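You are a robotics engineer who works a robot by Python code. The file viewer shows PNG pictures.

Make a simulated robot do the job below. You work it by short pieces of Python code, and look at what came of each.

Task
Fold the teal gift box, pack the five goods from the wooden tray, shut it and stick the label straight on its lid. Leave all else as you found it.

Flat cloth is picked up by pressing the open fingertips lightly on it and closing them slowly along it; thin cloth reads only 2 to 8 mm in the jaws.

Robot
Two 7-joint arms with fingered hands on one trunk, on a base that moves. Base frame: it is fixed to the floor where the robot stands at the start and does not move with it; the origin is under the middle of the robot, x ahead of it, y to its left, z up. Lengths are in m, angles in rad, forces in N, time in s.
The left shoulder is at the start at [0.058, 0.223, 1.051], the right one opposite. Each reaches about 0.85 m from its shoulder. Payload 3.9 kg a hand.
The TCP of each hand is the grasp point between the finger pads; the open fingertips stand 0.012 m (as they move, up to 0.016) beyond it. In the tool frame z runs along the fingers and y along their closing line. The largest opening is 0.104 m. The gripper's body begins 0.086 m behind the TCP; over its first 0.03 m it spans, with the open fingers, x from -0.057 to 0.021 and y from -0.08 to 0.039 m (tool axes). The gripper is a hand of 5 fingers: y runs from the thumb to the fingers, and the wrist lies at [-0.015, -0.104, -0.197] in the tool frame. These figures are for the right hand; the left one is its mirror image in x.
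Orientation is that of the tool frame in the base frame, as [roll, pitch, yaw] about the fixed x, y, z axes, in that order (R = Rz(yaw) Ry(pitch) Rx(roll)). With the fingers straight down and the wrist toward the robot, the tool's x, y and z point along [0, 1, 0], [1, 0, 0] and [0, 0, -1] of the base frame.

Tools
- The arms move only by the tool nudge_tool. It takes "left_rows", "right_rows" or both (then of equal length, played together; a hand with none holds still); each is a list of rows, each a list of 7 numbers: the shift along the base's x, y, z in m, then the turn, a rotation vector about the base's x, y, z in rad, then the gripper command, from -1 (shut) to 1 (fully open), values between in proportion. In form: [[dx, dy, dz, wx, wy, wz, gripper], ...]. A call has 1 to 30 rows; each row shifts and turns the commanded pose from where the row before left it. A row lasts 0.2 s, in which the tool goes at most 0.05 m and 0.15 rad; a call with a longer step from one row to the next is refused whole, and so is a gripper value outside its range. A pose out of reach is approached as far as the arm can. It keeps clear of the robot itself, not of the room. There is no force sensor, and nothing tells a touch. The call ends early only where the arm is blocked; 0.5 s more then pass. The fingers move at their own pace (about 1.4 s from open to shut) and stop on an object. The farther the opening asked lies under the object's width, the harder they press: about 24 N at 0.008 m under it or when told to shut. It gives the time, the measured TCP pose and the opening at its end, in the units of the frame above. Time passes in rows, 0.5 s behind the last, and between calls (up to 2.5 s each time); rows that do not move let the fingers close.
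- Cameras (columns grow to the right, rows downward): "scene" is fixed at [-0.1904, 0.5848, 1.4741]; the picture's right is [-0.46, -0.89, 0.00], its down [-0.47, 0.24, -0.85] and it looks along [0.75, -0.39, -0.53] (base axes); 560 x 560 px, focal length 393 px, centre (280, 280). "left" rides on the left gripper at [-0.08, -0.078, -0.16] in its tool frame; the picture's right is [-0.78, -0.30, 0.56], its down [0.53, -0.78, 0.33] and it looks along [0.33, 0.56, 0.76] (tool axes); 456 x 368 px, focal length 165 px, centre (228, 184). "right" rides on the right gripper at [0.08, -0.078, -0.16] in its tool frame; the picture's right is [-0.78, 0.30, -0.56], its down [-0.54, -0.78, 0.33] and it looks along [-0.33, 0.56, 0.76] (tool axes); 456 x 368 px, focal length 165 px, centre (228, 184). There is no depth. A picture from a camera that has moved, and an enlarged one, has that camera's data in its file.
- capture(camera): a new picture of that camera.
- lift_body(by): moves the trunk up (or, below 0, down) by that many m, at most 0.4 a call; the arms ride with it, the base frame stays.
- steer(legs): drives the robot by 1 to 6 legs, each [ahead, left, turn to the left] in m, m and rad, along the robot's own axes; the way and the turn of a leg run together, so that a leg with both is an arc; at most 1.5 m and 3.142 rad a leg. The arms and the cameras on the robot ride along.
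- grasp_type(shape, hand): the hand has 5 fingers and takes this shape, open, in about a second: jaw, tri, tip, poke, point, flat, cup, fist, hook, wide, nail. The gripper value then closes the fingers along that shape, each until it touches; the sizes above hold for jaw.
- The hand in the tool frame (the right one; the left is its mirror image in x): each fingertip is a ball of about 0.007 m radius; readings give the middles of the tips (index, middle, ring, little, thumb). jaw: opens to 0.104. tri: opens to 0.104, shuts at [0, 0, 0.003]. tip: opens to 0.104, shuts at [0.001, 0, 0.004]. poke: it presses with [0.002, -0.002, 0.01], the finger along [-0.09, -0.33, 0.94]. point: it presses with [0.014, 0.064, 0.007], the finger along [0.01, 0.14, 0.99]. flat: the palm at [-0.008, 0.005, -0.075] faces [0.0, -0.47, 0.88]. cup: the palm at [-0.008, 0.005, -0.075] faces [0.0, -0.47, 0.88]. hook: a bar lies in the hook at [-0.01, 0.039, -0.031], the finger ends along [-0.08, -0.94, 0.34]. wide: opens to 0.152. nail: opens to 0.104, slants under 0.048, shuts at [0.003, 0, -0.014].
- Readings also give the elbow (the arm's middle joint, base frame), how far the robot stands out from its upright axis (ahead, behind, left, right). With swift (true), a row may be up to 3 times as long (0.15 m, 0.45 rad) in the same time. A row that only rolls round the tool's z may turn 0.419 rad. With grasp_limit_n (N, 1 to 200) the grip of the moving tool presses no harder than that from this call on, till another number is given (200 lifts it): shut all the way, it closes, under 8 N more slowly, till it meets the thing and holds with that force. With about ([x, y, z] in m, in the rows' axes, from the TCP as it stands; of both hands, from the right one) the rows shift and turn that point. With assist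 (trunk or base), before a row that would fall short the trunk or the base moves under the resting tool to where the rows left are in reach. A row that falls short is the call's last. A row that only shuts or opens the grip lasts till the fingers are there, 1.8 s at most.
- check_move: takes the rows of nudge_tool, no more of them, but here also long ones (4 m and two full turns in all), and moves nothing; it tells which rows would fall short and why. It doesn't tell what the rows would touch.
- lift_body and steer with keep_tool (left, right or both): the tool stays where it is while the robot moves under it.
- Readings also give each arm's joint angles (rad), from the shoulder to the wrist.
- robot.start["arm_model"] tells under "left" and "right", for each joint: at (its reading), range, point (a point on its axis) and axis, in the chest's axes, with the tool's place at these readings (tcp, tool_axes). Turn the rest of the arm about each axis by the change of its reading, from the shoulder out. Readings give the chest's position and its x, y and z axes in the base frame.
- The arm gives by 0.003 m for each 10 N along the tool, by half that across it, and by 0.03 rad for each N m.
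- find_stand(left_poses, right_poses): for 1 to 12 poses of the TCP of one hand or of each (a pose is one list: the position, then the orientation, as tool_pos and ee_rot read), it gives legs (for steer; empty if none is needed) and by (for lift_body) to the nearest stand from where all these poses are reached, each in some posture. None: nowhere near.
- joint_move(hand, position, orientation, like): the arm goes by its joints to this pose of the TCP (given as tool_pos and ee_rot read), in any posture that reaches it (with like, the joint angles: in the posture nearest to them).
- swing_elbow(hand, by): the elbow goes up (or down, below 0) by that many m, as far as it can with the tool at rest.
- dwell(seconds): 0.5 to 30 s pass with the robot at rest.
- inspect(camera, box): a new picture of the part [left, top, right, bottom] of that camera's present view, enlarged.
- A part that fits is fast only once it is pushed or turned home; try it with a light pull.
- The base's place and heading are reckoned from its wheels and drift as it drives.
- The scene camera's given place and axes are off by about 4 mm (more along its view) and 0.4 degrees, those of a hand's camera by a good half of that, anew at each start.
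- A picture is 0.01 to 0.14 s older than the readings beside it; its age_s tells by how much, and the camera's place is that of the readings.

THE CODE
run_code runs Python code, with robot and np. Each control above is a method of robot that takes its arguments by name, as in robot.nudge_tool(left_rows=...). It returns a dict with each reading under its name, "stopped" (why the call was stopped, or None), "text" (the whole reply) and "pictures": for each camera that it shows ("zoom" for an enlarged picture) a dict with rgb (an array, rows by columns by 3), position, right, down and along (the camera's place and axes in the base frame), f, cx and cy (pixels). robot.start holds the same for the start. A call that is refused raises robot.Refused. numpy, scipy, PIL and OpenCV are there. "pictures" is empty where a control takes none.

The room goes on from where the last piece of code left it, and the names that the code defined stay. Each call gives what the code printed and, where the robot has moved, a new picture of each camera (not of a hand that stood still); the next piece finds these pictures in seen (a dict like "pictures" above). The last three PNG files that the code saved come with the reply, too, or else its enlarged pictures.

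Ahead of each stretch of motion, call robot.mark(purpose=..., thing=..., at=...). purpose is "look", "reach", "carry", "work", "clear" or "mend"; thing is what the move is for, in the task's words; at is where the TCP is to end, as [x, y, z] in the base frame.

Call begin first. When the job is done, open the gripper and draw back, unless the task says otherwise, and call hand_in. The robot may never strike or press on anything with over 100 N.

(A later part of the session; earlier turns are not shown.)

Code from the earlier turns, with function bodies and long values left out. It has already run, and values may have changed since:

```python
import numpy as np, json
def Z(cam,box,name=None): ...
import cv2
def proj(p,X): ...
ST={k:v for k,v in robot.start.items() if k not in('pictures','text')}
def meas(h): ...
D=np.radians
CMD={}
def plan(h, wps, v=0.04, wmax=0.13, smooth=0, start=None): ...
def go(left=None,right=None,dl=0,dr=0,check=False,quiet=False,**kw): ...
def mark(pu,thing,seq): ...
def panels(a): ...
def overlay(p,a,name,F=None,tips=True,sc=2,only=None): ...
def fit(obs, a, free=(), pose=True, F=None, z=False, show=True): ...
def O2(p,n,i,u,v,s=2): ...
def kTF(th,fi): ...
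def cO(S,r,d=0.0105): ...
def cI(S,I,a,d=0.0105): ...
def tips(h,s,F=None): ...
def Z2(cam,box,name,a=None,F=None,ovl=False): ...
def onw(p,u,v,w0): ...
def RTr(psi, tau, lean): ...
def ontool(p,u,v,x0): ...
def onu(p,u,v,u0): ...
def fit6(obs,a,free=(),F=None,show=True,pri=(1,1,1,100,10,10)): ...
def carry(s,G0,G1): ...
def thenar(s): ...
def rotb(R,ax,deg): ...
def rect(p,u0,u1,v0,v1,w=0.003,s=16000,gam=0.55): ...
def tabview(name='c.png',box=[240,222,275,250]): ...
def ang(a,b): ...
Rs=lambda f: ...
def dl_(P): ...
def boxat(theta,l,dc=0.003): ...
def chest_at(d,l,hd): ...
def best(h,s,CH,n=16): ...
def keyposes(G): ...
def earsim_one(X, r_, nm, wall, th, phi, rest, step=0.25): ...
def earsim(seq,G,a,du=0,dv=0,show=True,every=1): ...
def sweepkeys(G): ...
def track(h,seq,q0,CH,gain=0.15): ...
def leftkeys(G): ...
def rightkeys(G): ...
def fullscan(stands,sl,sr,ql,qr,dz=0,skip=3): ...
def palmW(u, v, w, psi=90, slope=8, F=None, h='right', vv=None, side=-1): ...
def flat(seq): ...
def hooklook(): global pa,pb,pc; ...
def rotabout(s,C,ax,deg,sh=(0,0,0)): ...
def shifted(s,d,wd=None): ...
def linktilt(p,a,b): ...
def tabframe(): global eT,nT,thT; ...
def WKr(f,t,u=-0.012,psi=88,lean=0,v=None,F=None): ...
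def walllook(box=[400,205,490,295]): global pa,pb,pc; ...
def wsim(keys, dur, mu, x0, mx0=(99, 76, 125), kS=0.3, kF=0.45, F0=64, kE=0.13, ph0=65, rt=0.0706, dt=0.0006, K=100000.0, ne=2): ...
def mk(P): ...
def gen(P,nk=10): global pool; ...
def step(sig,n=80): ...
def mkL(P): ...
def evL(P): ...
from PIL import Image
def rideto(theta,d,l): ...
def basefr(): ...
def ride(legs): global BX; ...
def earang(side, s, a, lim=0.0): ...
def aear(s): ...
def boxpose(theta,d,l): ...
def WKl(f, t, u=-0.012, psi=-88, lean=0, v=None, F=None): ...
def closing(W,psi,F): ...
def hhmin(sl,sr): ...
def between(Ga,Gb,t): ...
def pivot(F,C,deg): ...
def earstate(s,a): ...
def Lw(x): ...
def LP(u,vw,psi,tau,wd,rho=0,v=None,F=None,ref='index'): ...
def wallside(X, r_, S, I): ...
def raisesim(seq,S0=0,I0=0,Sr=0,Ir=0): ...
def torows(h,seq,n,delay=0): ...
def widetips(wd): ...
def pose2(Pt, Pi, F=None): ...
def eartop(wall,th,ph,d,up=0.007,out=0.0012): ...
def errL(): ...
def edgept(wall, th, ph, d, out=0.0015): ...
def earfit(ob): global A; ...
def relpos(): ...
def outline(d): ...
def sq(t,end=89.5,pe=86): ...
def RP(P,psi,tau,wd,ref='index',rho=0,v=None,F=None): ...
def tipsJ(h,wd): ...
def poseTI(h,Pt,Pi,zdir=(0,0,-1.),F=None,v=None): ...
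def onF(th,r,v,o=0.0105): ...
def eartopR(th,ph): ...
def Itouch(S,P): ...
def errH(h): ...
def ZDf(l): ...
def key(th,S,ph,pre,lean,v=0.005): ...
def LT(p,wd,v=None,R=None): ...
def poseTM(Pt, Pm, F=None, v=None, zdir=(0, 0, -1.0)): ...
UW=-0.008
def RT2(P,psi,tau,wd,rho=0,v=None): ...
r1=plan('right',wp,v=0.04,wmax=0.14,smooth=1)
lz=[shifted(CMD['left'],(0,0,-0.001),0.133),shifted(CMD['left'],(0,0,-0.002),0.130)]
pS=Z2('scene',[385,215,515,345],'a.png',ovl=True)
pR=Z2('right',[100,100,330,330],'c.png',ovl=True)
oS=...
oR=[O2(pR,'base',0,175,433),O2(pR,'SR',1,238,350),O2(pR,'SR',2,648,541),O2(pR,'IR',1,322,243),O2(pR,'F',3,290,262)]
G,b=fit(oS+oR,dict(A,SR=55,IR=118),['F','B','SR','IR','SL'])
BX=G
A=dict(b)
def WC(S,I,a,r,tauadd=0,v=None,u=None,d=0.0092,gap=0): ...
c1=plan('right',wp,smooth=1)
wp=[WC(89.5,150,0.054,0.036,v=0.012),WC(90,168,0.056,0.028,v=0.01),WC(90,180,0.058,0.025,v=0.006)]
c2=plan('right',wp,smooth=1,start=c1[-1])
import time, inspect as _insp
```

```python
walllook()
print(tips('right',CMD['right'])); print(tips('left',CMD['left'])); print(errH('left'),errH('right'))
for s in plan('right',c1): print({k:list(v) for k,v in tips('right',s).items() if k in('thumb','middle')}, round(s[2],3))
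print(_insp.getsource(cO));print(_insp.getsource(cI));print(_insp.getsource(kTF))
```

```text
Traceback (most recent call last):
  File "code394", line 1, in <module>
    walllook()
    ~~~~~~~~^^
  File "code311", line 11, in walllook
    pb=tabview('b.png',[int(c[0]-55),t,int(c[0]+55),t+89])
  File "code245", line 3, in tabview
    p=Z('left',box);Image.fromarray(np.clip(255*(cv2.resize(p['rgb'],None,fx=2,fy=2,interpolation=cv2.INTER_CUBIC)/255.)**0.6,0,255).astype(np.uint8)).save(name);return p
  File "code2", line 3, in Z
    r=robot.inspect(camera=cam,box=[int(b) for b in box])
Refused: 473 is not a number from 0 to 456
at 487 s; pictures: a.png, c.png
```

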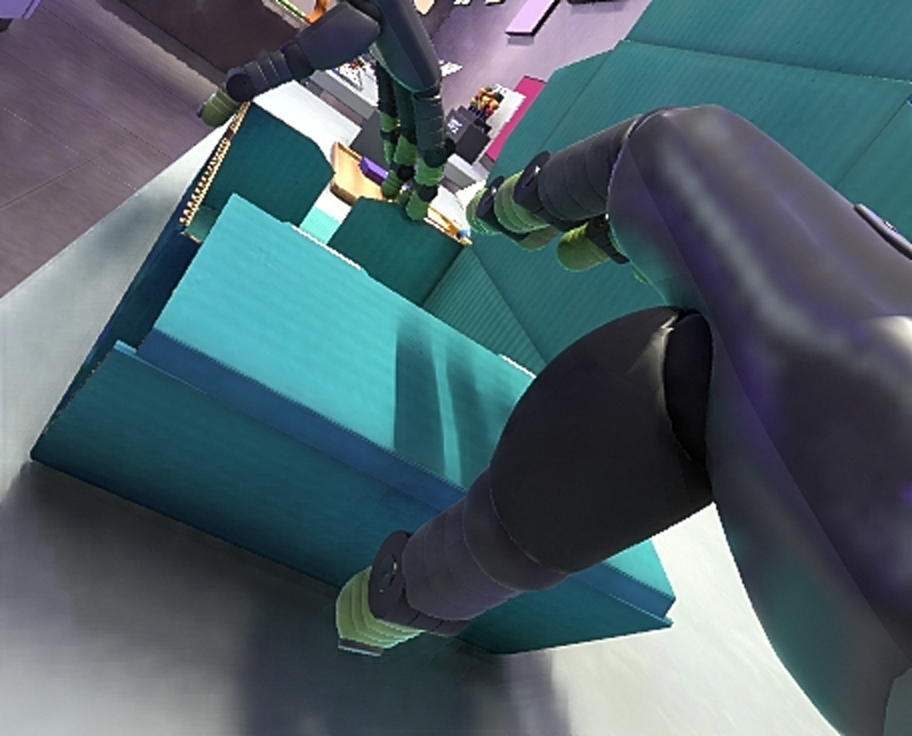

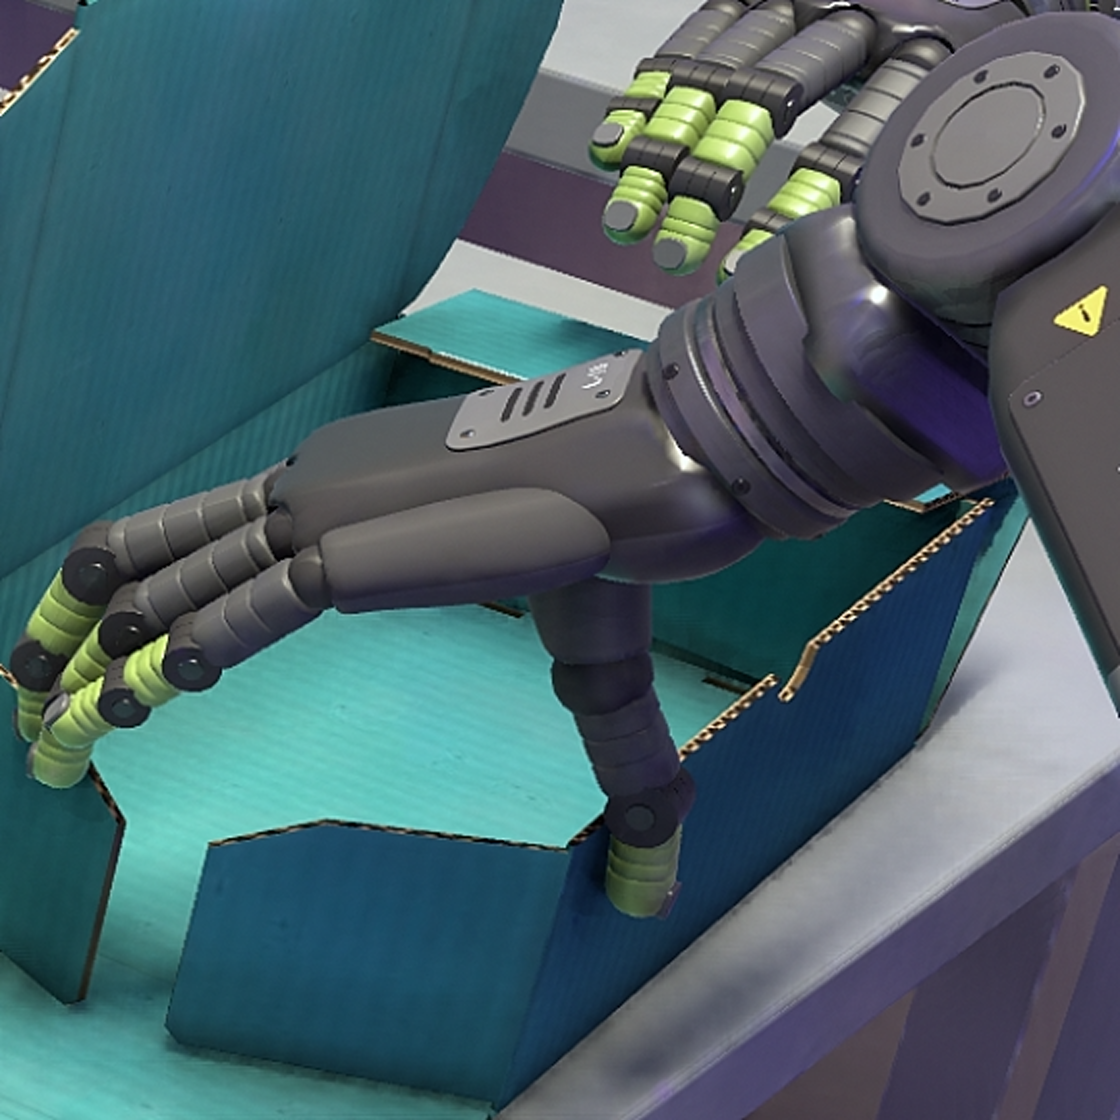

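```python
pl=robot.capture(camera='left')['pictures']['left'];print(proj(pl,BX.w([0,-0.12,0.012])))
Image.fromarray(cv2.resize(pl['rgb'],None,fx=2,fy=2,interpolation=cv2.INTER_CUBIC)).save('a.png')
pb=tabview('b.png',[346,100,456,300])
ps=robot.capture(camera='scene')['pictures']['scene'];Image.fromarray(cv2.resize(ps['rgb'],None,fx=2,fy=2,interpolation=cv2.INTER_CUBIC)).save('c.png')
f=lambda d:{k:[float(x) for x in v] for k,v in d.items()}
print(f(tips('right',CMD['right']))); print(f(tips('left',CMD['left']))); print(errH('left'),errH('right'))
for s in plan('right',c1+c2): print({k:v for k,v in f(tips('right',s)).items() if k in('thumb','middle')}, round(s[2],3))
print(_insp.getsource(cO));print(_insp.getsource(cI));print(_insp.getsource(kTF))
```

```text
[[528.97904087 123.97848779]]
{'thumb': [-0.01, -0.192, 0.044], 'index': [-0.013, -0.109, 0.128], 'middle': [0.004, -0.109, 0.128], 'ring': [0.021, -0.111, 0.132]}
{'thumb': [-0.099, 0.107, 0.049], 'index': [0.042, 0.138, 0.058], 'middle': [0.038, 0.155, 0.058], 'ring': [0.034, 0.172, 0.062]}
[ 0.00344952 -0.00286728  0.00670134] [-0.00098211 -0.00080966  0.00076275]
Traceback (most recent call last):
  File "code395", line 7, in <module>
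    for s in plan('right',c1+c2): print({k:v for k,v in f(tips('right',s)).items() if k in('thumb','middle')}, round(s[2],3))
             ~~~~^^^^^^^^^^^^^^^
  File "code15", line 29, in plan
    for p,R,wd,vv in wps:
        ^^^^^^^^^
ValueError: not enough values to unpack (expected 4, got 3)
at 490 s; pictures: a.png, b.png, c.png
```

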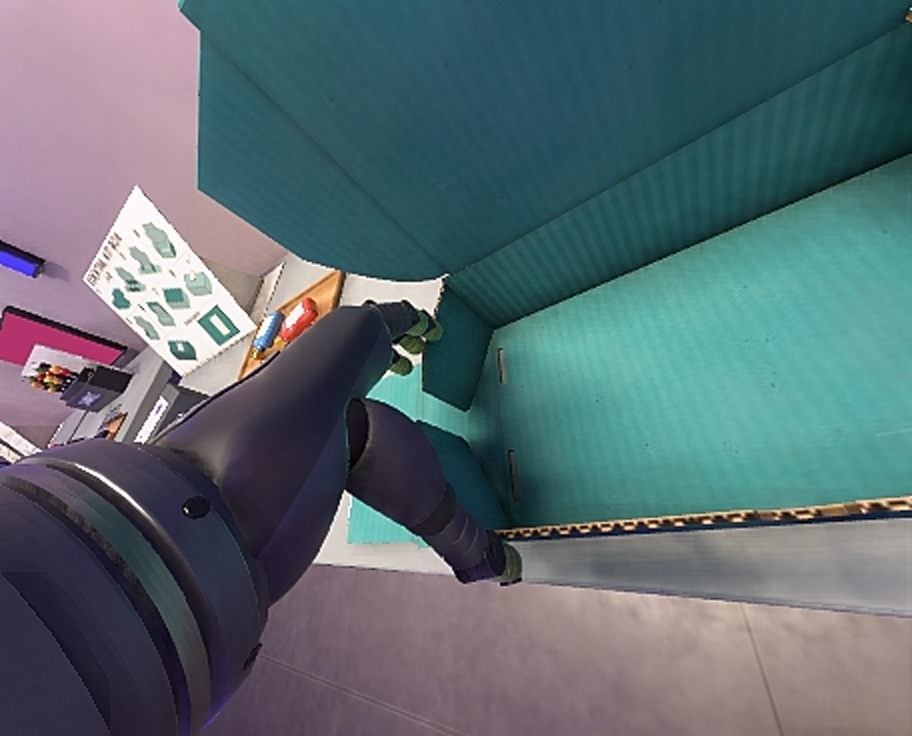

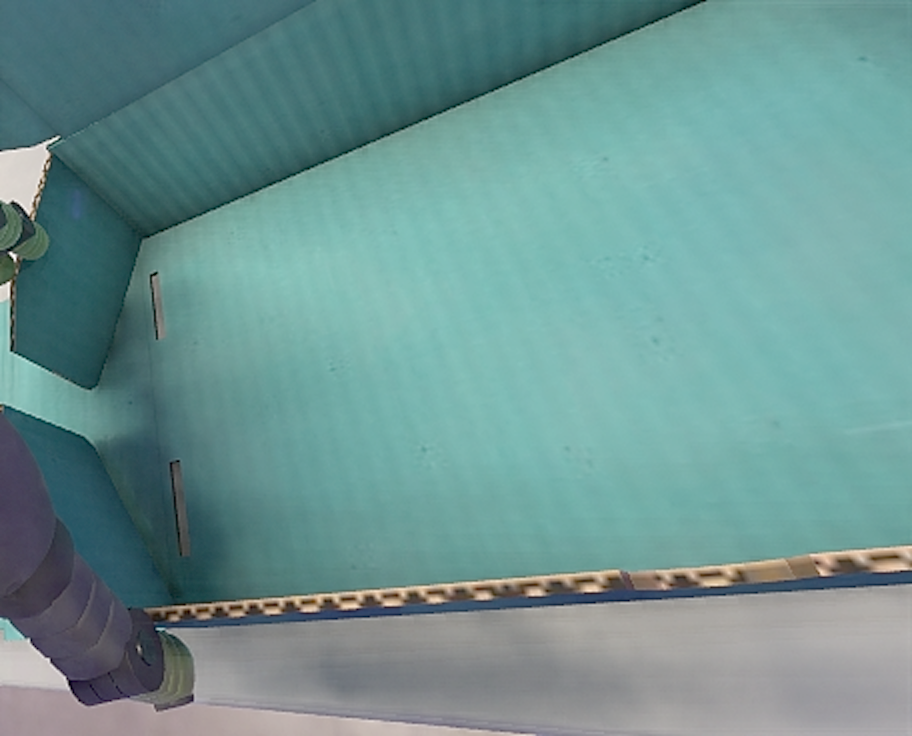

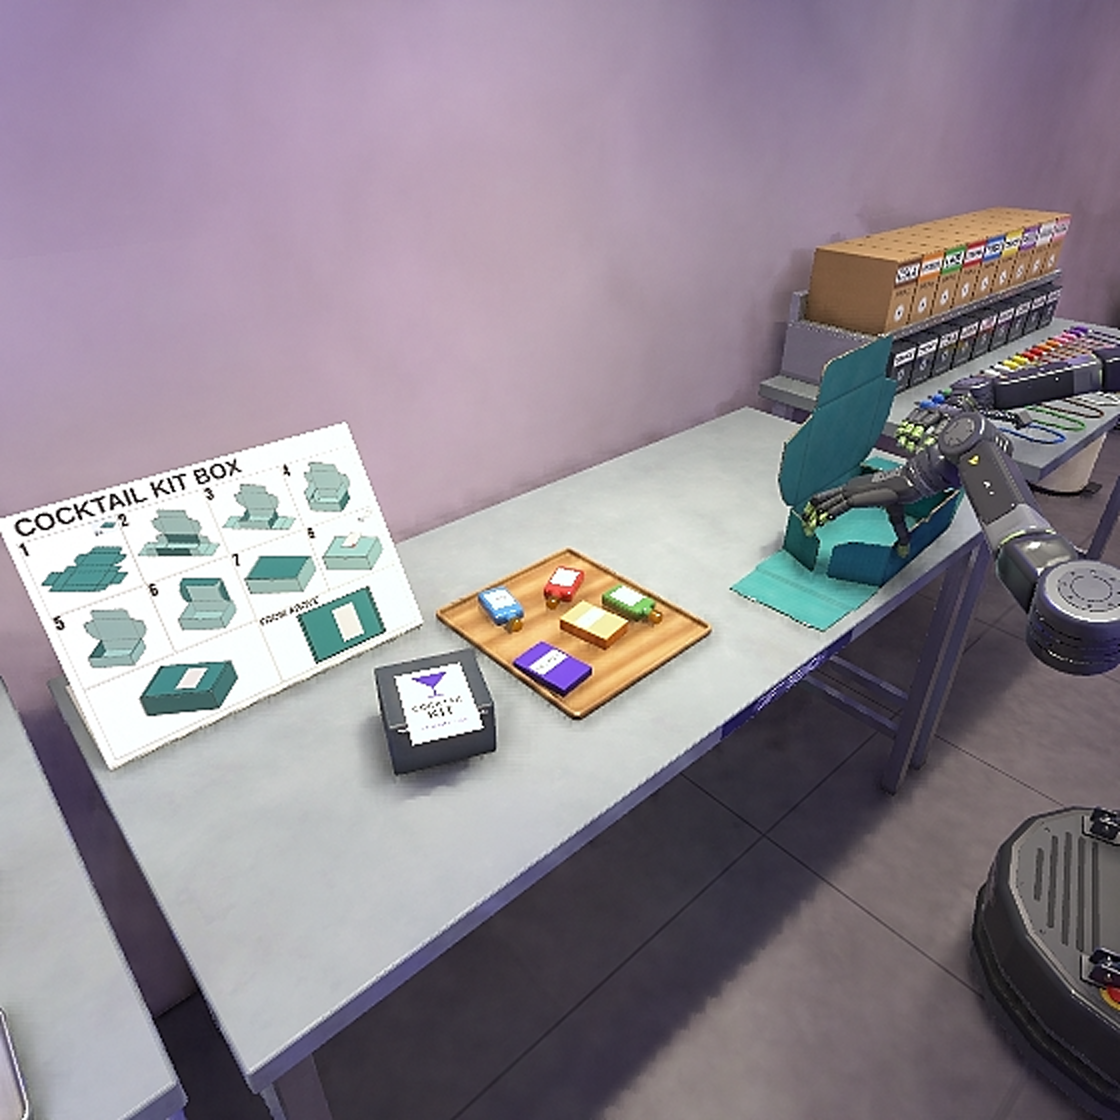

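```python
for s in c1+c2: print({k:v for k,v in f(tips('right',s)).items() if k in('thumb','middle')}, round(s[2],3))
for n in ['rock','lock','done']:
    try:
        print(n)
        for s in globals()[n]: print('  ',np.round(BX.b(s[0]),3),round(s[2],3))
    except Exception as e: print(n,e)
```

```text
{'thumb': [-0.009, -0.18, 0.042], 'middle': [0.005, -0.098, 0.126]} 0.104
{'thumb': [-0.008, -0.17, 0.04], 'middle': [0.006, -0.087, 0.125]} 0.104
{'thumb': [-0.008, -0.161, 0.045], 'middle': [0.006, -0.079, 0.116]} 0.093
{'thumb': [-0.008, -0.153, 0.05], 'middle': [0.005, -0.076, 0.105]} 0.08
{'thumb': [-0.009, -0.146, 0.053], 'middle': [0.005, -0.076, 0.094]} 0.067
{'thumb': [-0.009, -0.142, 0.053], 'middle': [0.004, -0.077, 0.082]} 0.057
{'thumb': [-0.009, -0.141, 0.051], 'middle': [0.004, -0.076, 0.071]} 0.053
{'thumb': [-0.009, -0.139, 0.049], 'middle': [0.004, -0.077, 0.06]} 0.049
{'thumb': [-0.009, -0.139, 0.049], 'middle': [0.004, -0.077, 0.06]} 0.049
{'thumb': [-0.009, -0.139, 0.043], 'middle': [0.004, -0.085, 0.045]} 0.04
{'thumb': [-0.009, -0.139, 0.036], 'middle': [0.004, -0.094, 0.034]} 0.03
{'thumb': [-0.009, -0.138, 0.031], 'middle': [0.004, -0.105, 0.026]} 0.02
{'thumb': [-0.008, -0.138, 0.028], 'middle': [0.003, -0.114, 0.021]} 0.011
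rock
   [-0.532  0.537 -0.885] -0.147
   [-0.526  0.54  -0.88 ] -0.154
   [-0.536  0.535 -0.888] -0.157
   [-0.551  0.528 -0.9  ] -0.157
   [-0.551  0.528 -0.899] -0.155
   [-0.543  0.532 -0.893] -0.151
   [-0.541  0.533 -0.892] -0.146
   [-0.547  0.53  -0.897] -0.143
   [-0.559  0.524 -0.906] -0.142
   [-0.573  0.517 -0.917] -0.141
lock
   [-0.528  0.539 -0.882] -0.144
   [-0.536  0.535 -0.888] -0.143
   [-0.546  0.53  -0.896] -0.142
   [-0.553  0.527 -0.901] -0.141
   [-0.561  0.523 -0.908] -0.141
done
   [-0.623  0.493 -0.956] -0.166
   [-0.585  0.511 -0.927] -0.145
   [-0.545  0.531 -0.895] -0.14
   [-0.524  0.541 -0.878] -0.14
   [-0.514  0.546 -0.87 ] -0.14
   [-0.511  0.547 -0.868] -0.14
   [-0.537  0.535 -0.889] -0.14
   [-0.579  0.514 -0.922] -0.155
   [-0.607  0.501 -0.943] -0.168
   [-0.6    0.504 -0.938] -0.17
   [-0.589  0.509 -0.93 ] -0.17
at 490 s; pictures: none, as the robot has not moved
```

```python
mark('work','right side wall of the gift box',c1)
r=go(right=c1)
print(errH('left'),errH('right'))
pa=Z2('right',[120,130,330,300],'a.png',ovl=False);pc=Z2('scene',[400,205,490,295],'c.png')
```

```text
left tcp [-0.0243  0.1235  0.0637] err mm [ 4.8 -2.3  6.9] rot deg [-0.  -1.2  0. ] w 0.1258 elbow [-0.349  0.321  0.177] q [1.478, 0.464, -1.21, 1.655, 0.693, -1.484, 1.086]
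    idx [0.0482 0.1371 0.0764] mid [0.0415 0.1526 0.0746] thumb [-0.0927  0.1066  0.0618]
right tcp [-0.0054 -0.1086  0.0617] err mm [ 2.6 -0.5  4.2] rot deg [ 0.4 -0.1  0.1] w 0.0374 elbow [-0.212 -0.442  0.34 ] q [2.126, 0.684, -2.274, 1.415, -0.297, 0.716, 1.843]
    idx [-0.0106 -0.0832  0.0629] mid [ 0.0061 -0.0799  0.063 ] thumb [-0.0071 -0.133   0.0532]
t 492.8 chest [0.0724, -0.7031, 1.057]
[ 0.00481679 -0.00228372  0.00690134] [ 0.00263485 -0.00047907  0.00422678]
at 493 s; pictures: scene, right, a.png, c.png
```

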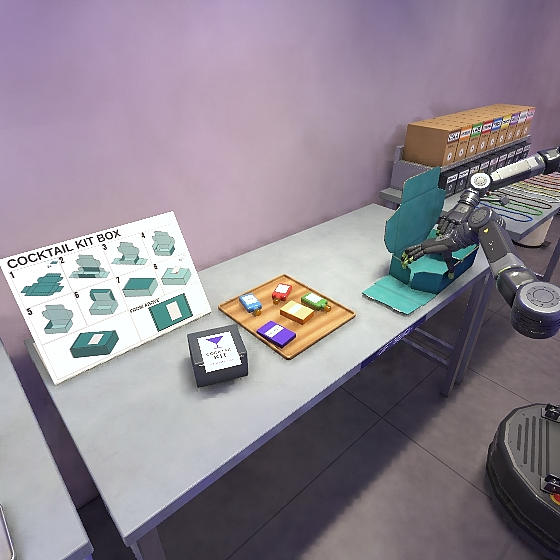

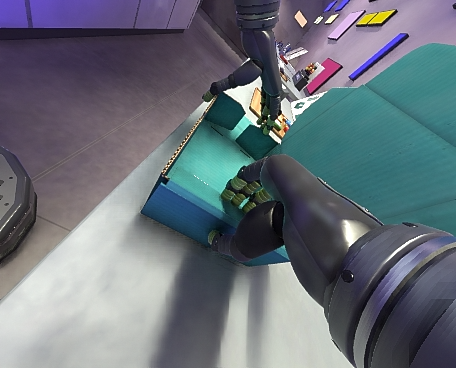

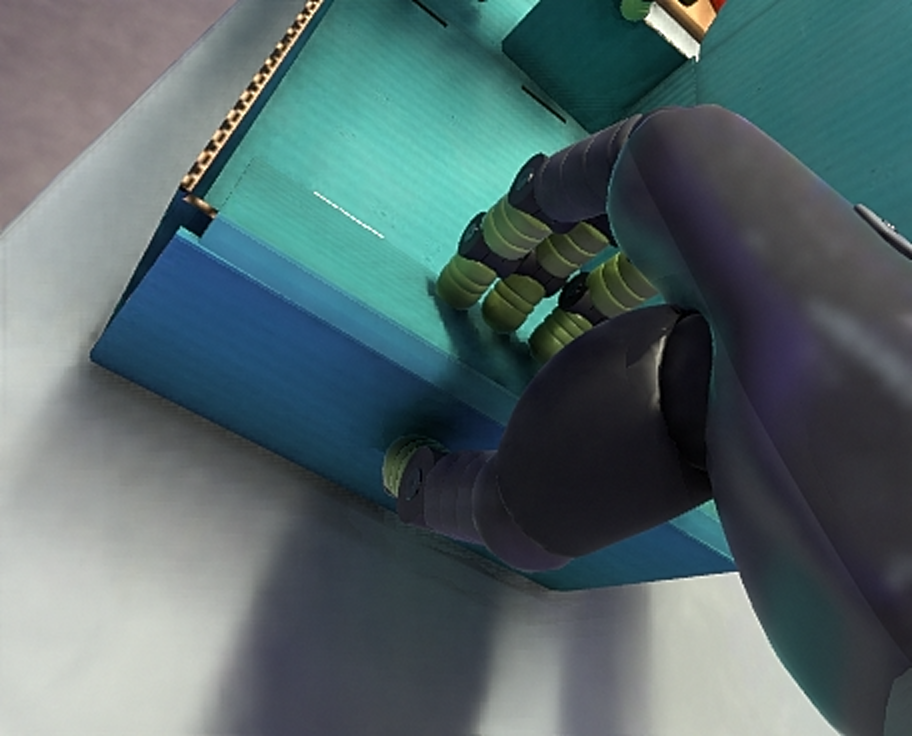

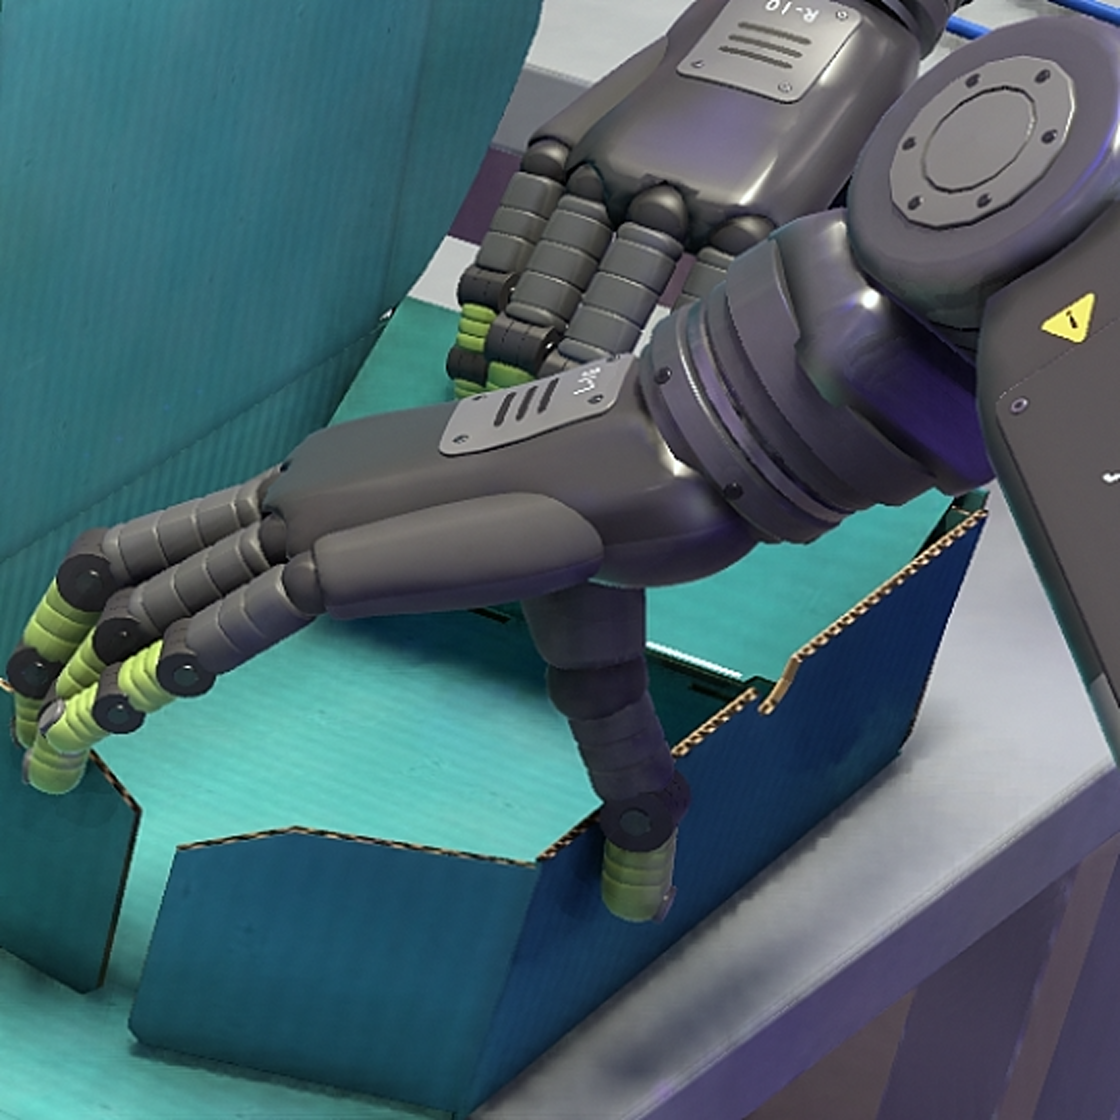

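```python
A2=dict(A);A2['SR']=D(89);A2['IR']=D(126)
print(A)
```

```text
{'F': np.float64(88.89256957368629), 'B': np.float64(91.93123851486115), 'lid': np.float64(-1.7945096722613578), 'T': np.float64(-1.4855321027644564), 'eBR': 87, 'eFR': 87, 'SR': np.float64(56.39788505120288), 'IR': np.float64(116.17205065060907), 'eBL': 64, 'eFL': 64, 'SL': np.float64(-0.6886890373490986), 'IL': np.float64(3.9412597630376336)}
at 493 s; pictures: none, as the robot has not moved
```

```python
A2=dict(A);A2['SR']=89;A2['IR']=126
P_=panels(A2)
for n in ['base','F','SR','IR','eFL','eBL']: print(n,np.round(P_[n],3).tolist())
overlay(pa,A2,'a.png');overlay(pc,A2,'c.png')
```

```text
base [[-0.083, -0.129, 0.003], [-0.083, 0.129, 0.003], [0.083, 0.129, 0.003], [0.083, -0.129, 0.003]]
F [[-0.083, -0.126, 0.003], [-0.083, 0.126, 0.003], [-0.084, 0.126, 0.08], [-0.084, -0.126, 0.08]]
SR [[-0.084, -0.129, 0.003], [-0.084, -0.13, 0.08], [0.084, -0.13, 0.08], [0.084, -0.129, 0.003]]
IR [[-0.08, -0.125, 0.083], [-0.077, -0.063, 0.04], [0.077, -0.063, 0.04], [0.08, -0.125, 0.083]]
eFL [[-0.083, 0.126, 0.006], [-0.013, 0.16, 0.008], [-0.014, 0.16, 0.063], [-0.036, 0.15, 0.075], [-0.084, 0.126, 0.078]]
eBL [[0.083, 0.126, 0.006], [0.012, 0.16, 0.004], [0.01, 0.16, 0.06], [0.032, 0.15, 0.072], [0.08, 0.126, 0.078]]
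at 493 s; pictures: a.png, c.png
```

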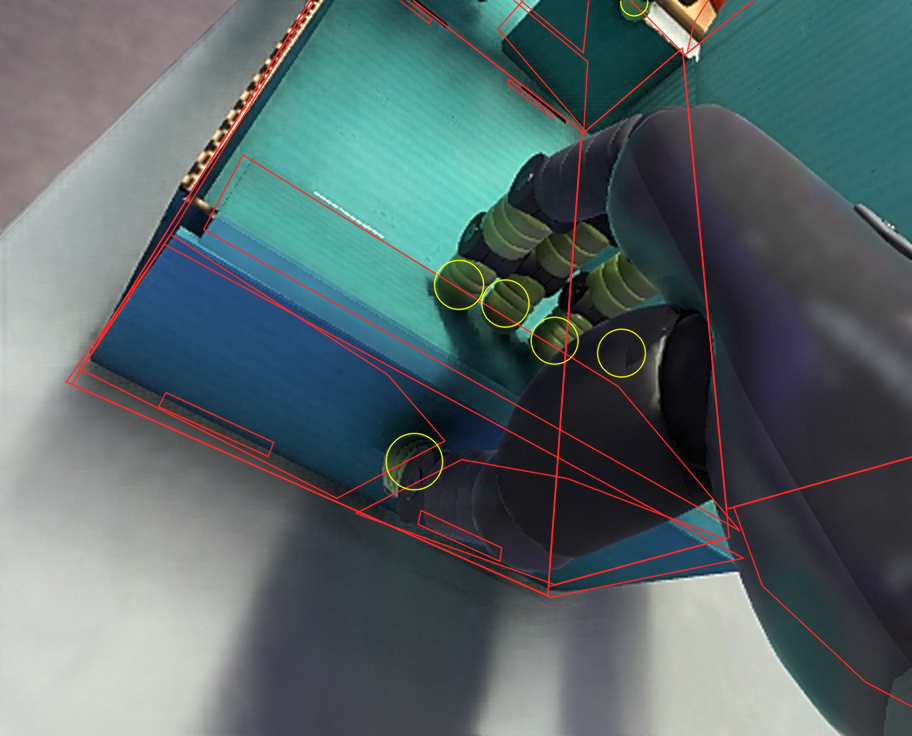

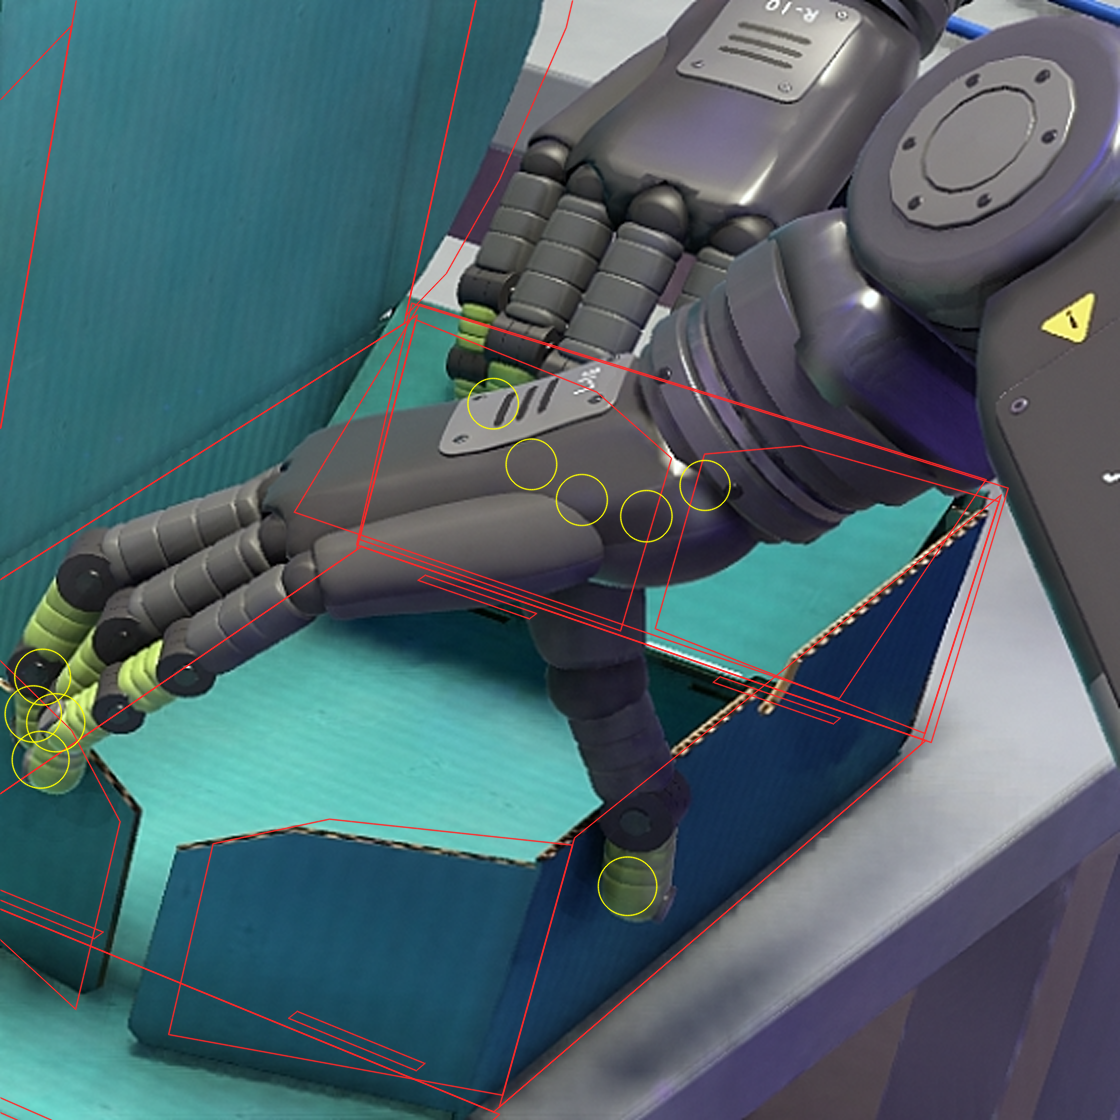

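```python
obs=[O2(pa,'SR',0,91,358),O2(pa,'SR',1,180,229),O2(pa,'SR',3,553,590),O2(pa,'IR',1,251,158),O2(pa,'slotL1','c',544,103),O2(pa,'F',3,186,188),
O2(pc,'base',0,898,752),O2(pc,'F',2,538,862),O2(pc,'F',3,987,512),O2(pc,'eFL',1,132,1038),O2(pc,'eFL',2,178,849),O2(pc,'eBL',1,98,992),O2(pc,'eBL',2,140,806)]
G,b=fit(obs,A2,['F','B','SR','IR','eFL','eBL'])
overlay(pa,b,'a.png',F=G);overlay(pc,b,'c.png',F=G)
q,R=meas('right');print(np.round(G.b(q+np.array(ST['right_fingertips'])@R.T),4))
q,R=meas('left');print(np.round(G.b(q+np.array(ST['left_fingertips'])@R.T),4))
```

```text
shift [ 0.0051  0.0069 -0.    ] turn -1.38 heading 17.78 {'F': np.float64(85.8), 'B': np.float64(92.8), 'SR': np.float64(85.9), 'IR': np.float64(131.3), 'eFL': np.float64(58.1), 'eBL': np.float64(79.5)} res mm [ 0.1 -0.6  0.8  0.5  1.  -2.2  0.6  0.4 -1.  -1.1 -0.5  0.8  1.8 -0.8  0.5 -3.8  2.  -0.9 -2.1 -0.2  0.   0.3 -0.8 -0.4  0.6 -0.1]
[[-0.0136 -0.0905  0.0629]
 [ 0.0031 -0.0868  0.063 ]
 [ 0.0207 -0.0914  0.066 ]
 [ 0.0357 -0.0932  0.0788]
 [-0.0088 -0.1402  0.0532]]
[[ 0.0399  0.1311  0.0764]
 [ 0.0329  0.1465  0.0746]
 [ 0.0218  0.1604  0.0716]
 [ 0.0128  0.1743  0.091 ]
 [-0.1002  0.0973  0.0618]]
at 493 s; pictures: a.png, c.png
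```

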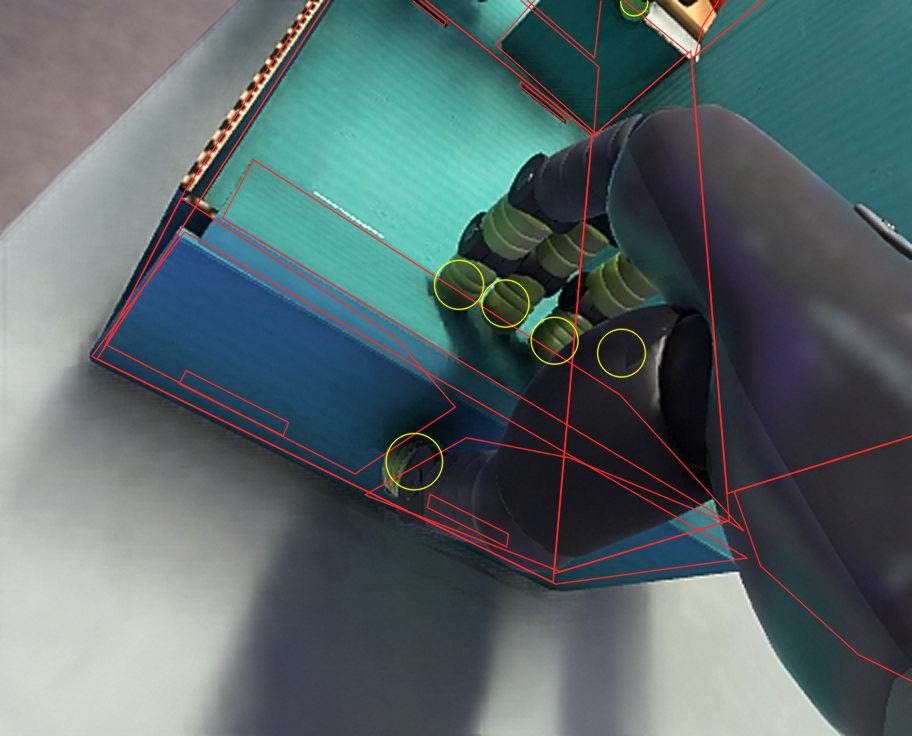

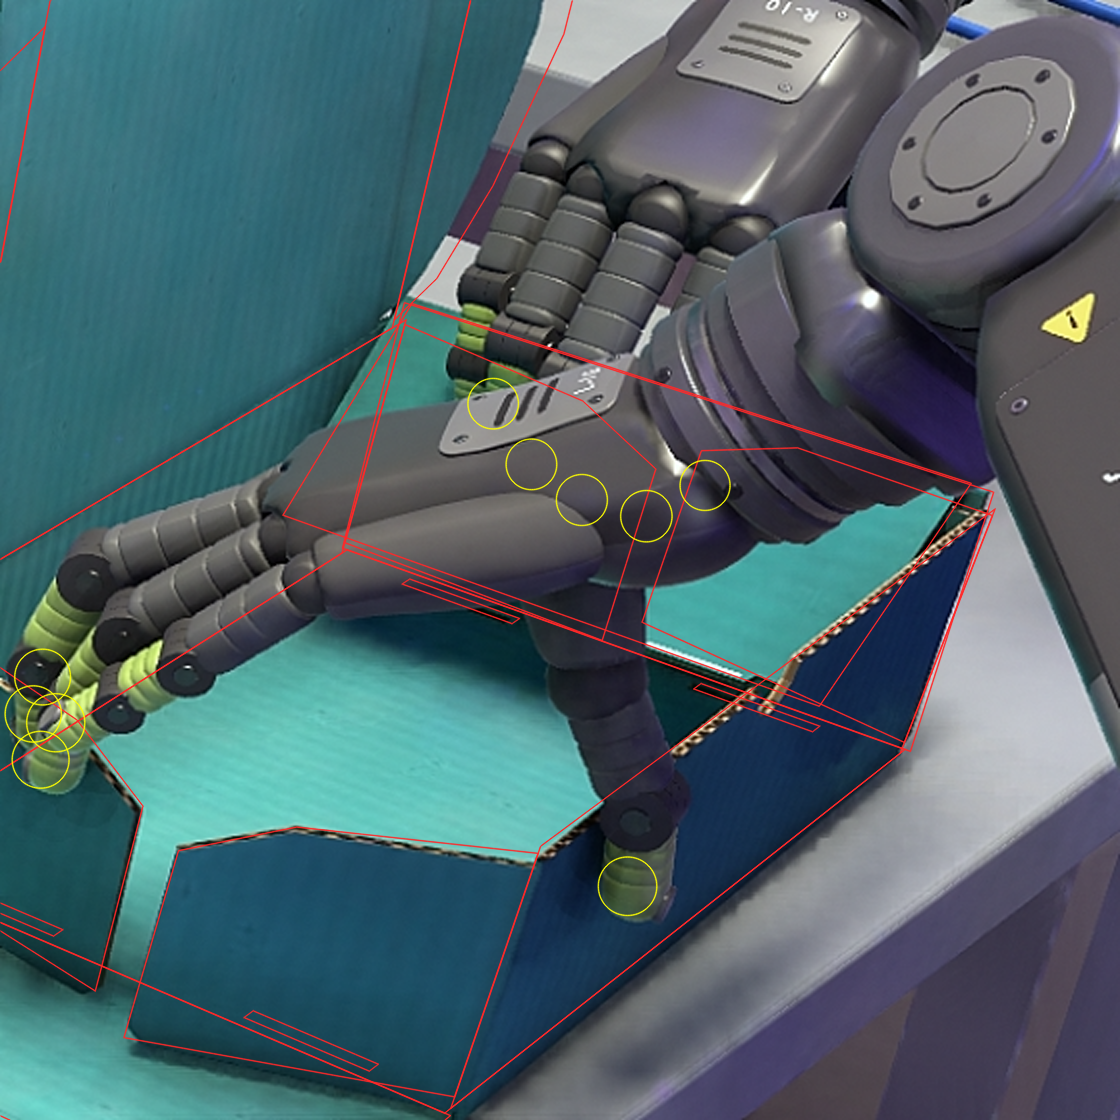

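```python
old=BX;BX=G;A=dict(b)
def refr(seq,F0,F1): return [(F1.w(F0.b(p)),F1.R@F0.R.T@R,w) for p,R,w in seq]
c2n=refr(c2,old,BX)
c2n=[c2n[0],c2n[1],c2n[2],c2n[3],c2n[3],c2n[3]]
L0=tuple(CMD['left'])
ls=[shifted(L0,[0.002,0.0015,0.0005]),shifted(L0,[0.004,0.003,0.001])]
mark('work','right side wall of the gift box',c2n)
r=go(left=ls,right=c2n,dr=1)
print(errH('left'),errH('right'))
pa=Z2('right',[120,130,330,300],'a.png');pc=Z2('scene',[400,205,490,295],'c.png')
```

```text
left tcp [-0.0295  0.1183  0.063 ] err mm [ 3.7 -2.7  5.2] rot deg [-0.  -1.2 -0.1] w 0.1257 elbow [-0.365  0.305  0.181] q [1.484, 0.464, -1.21, 1.639, 0.7, -1.471, 1.073]
    idx [0.0427 0.1316 0.0753] mid [0.0338 0.1479 0.0725] thumb [-0.0977  0.0996  0.0597]
right tcp [-0.0049 -0.125   0.0277] err mm [ 3.1 -0.   0.1] rot deg [ 0.   0.1 -0.1] w 0.0264 elbow [-0.194 -0.389  0.35 ] q [2.133, 0.483, -2.297, 1.316, -0.723, 0.873, 2.288]
    idx [-0.0108 -0.1076  0.0203] mid [ 0.0067 -0.1084  0.0192] thumb [-0.0067 -0.1409  0.0307]
t 494.8 chest [0.0728, -0.7029, 1.0568]
[ 0.00365685 -0.00270066  0.00520134] [ 0.00309278 -0.00003552  0.00012126]
at 496 s; pictures: scene, right, left, a.png, c.png
```

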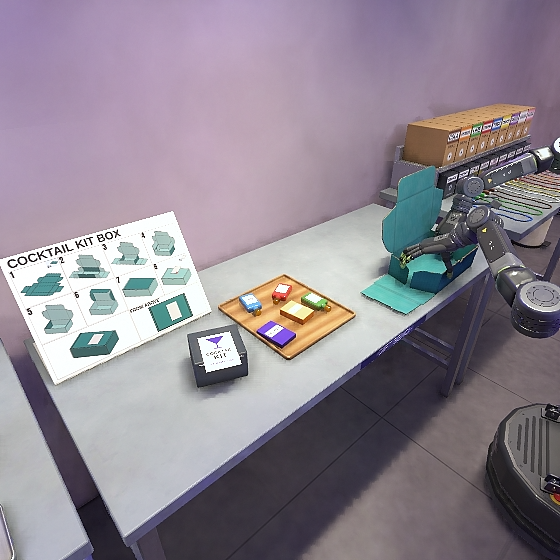

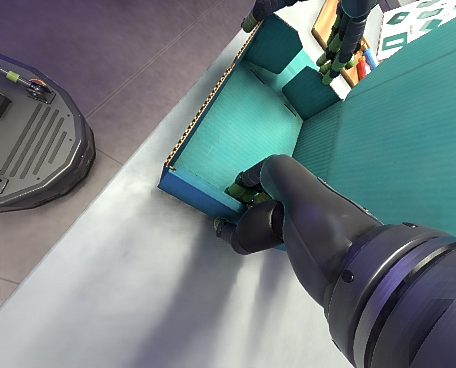

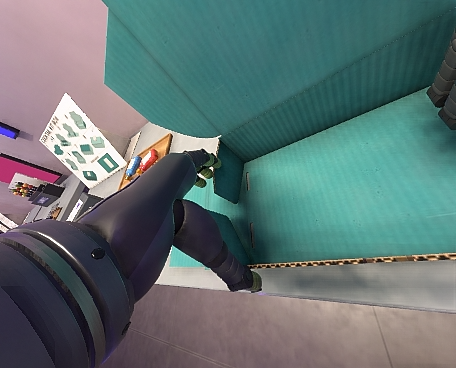

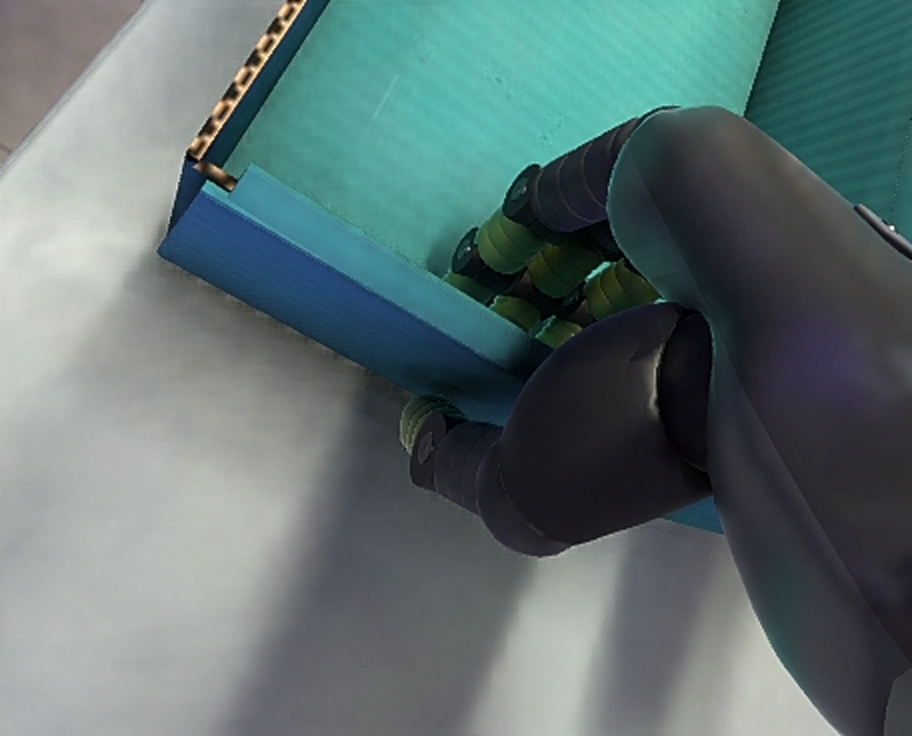

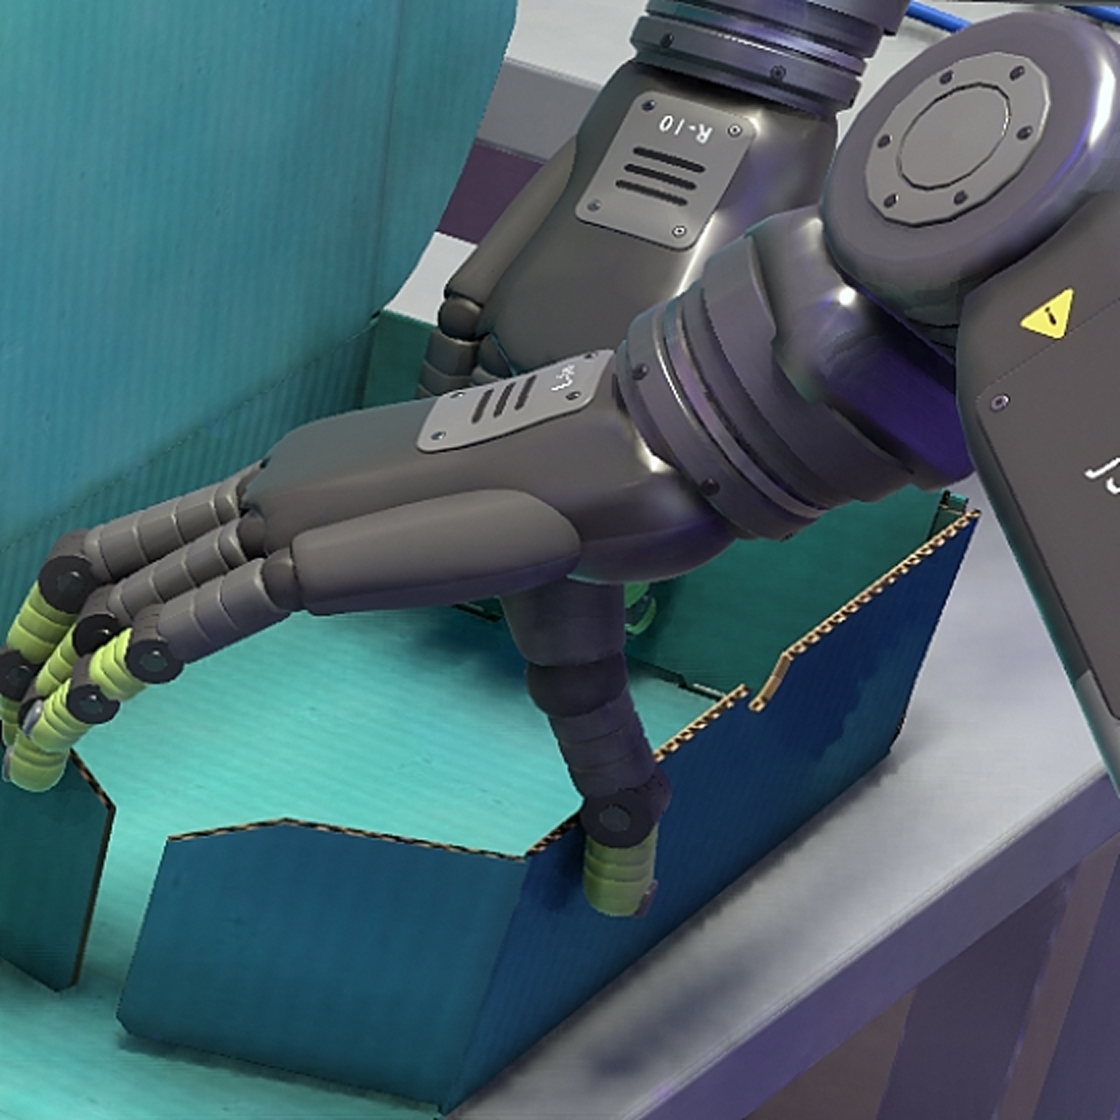

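```python
p=Z('scene',[434,248,464,268]);Image.fromarray(np.clip(255*(cv2.resize(p['rgb'],None,fx=2,fy=2,interpolation=cv2.INTER_CUBIC)/255.)**0.6,0,255).astype(np.uint8)).save('c.png')
pa=Z2('right',[150,145,226,206],'a.png')
r=robot.capture(camera='right');print([k for k in r.keys()]);print(r['text'][:600])
```

```text
['stopped', 'text', 'taken', 'pictures']
taken
at 496 s; pictures: c.png, a.png
```

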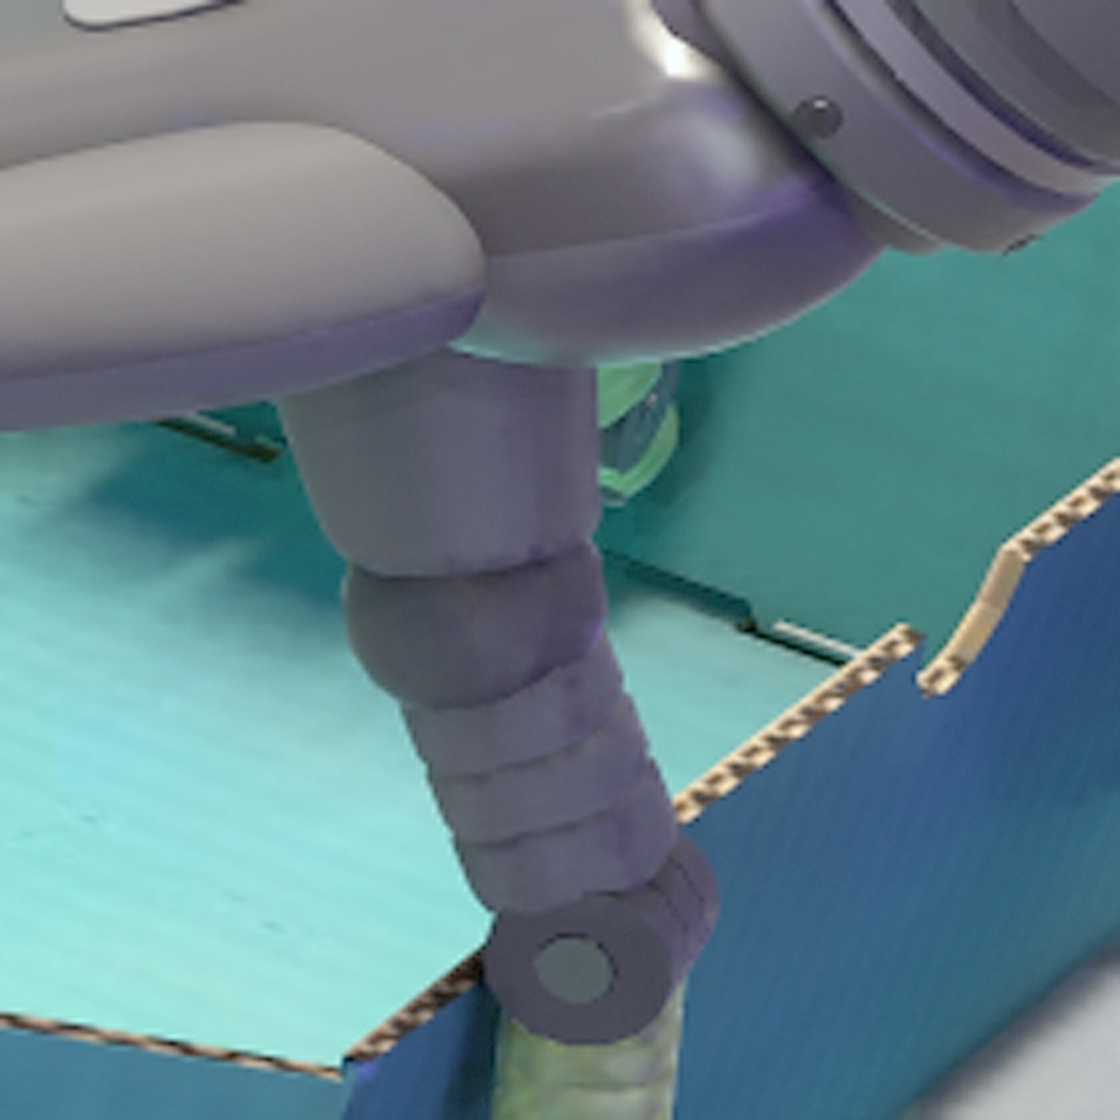

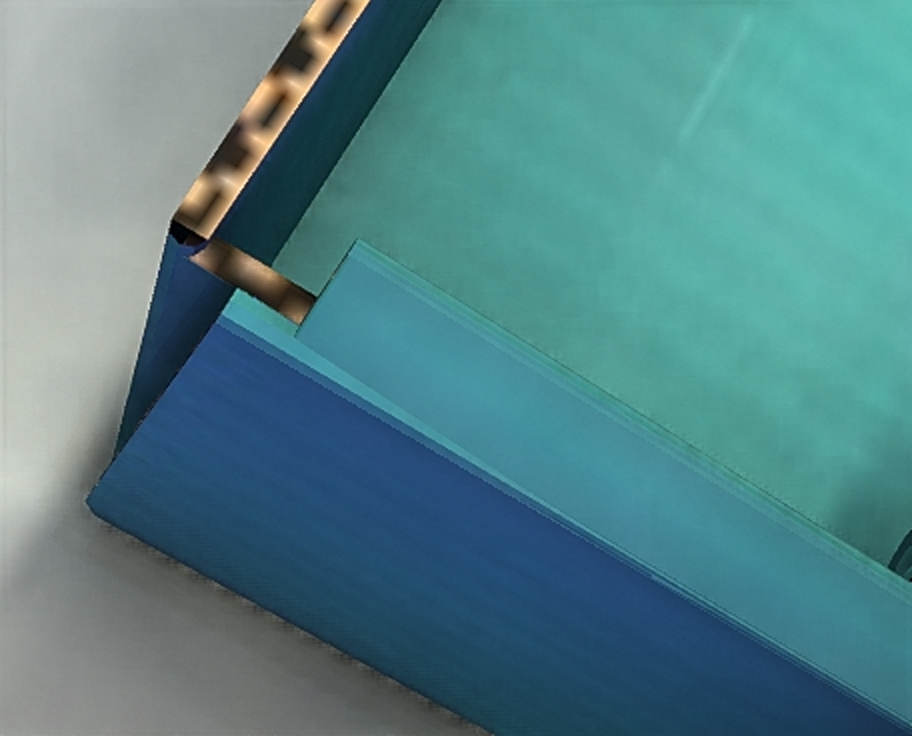

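```python
pw=Z2('right',[120,60,330,230],'b.png')
pc=Z2('scene',[400,205,490,295],'c.png')
A2=dict(A);A2['SR']=89;A2['IR']=180
overlay(pa,A2,'a.png');overlay(pw,A2,'b.png');overlay(pc,A2,'c.png')
```

```text
at 496 s; pictures: a.png, b.png, c.png
```

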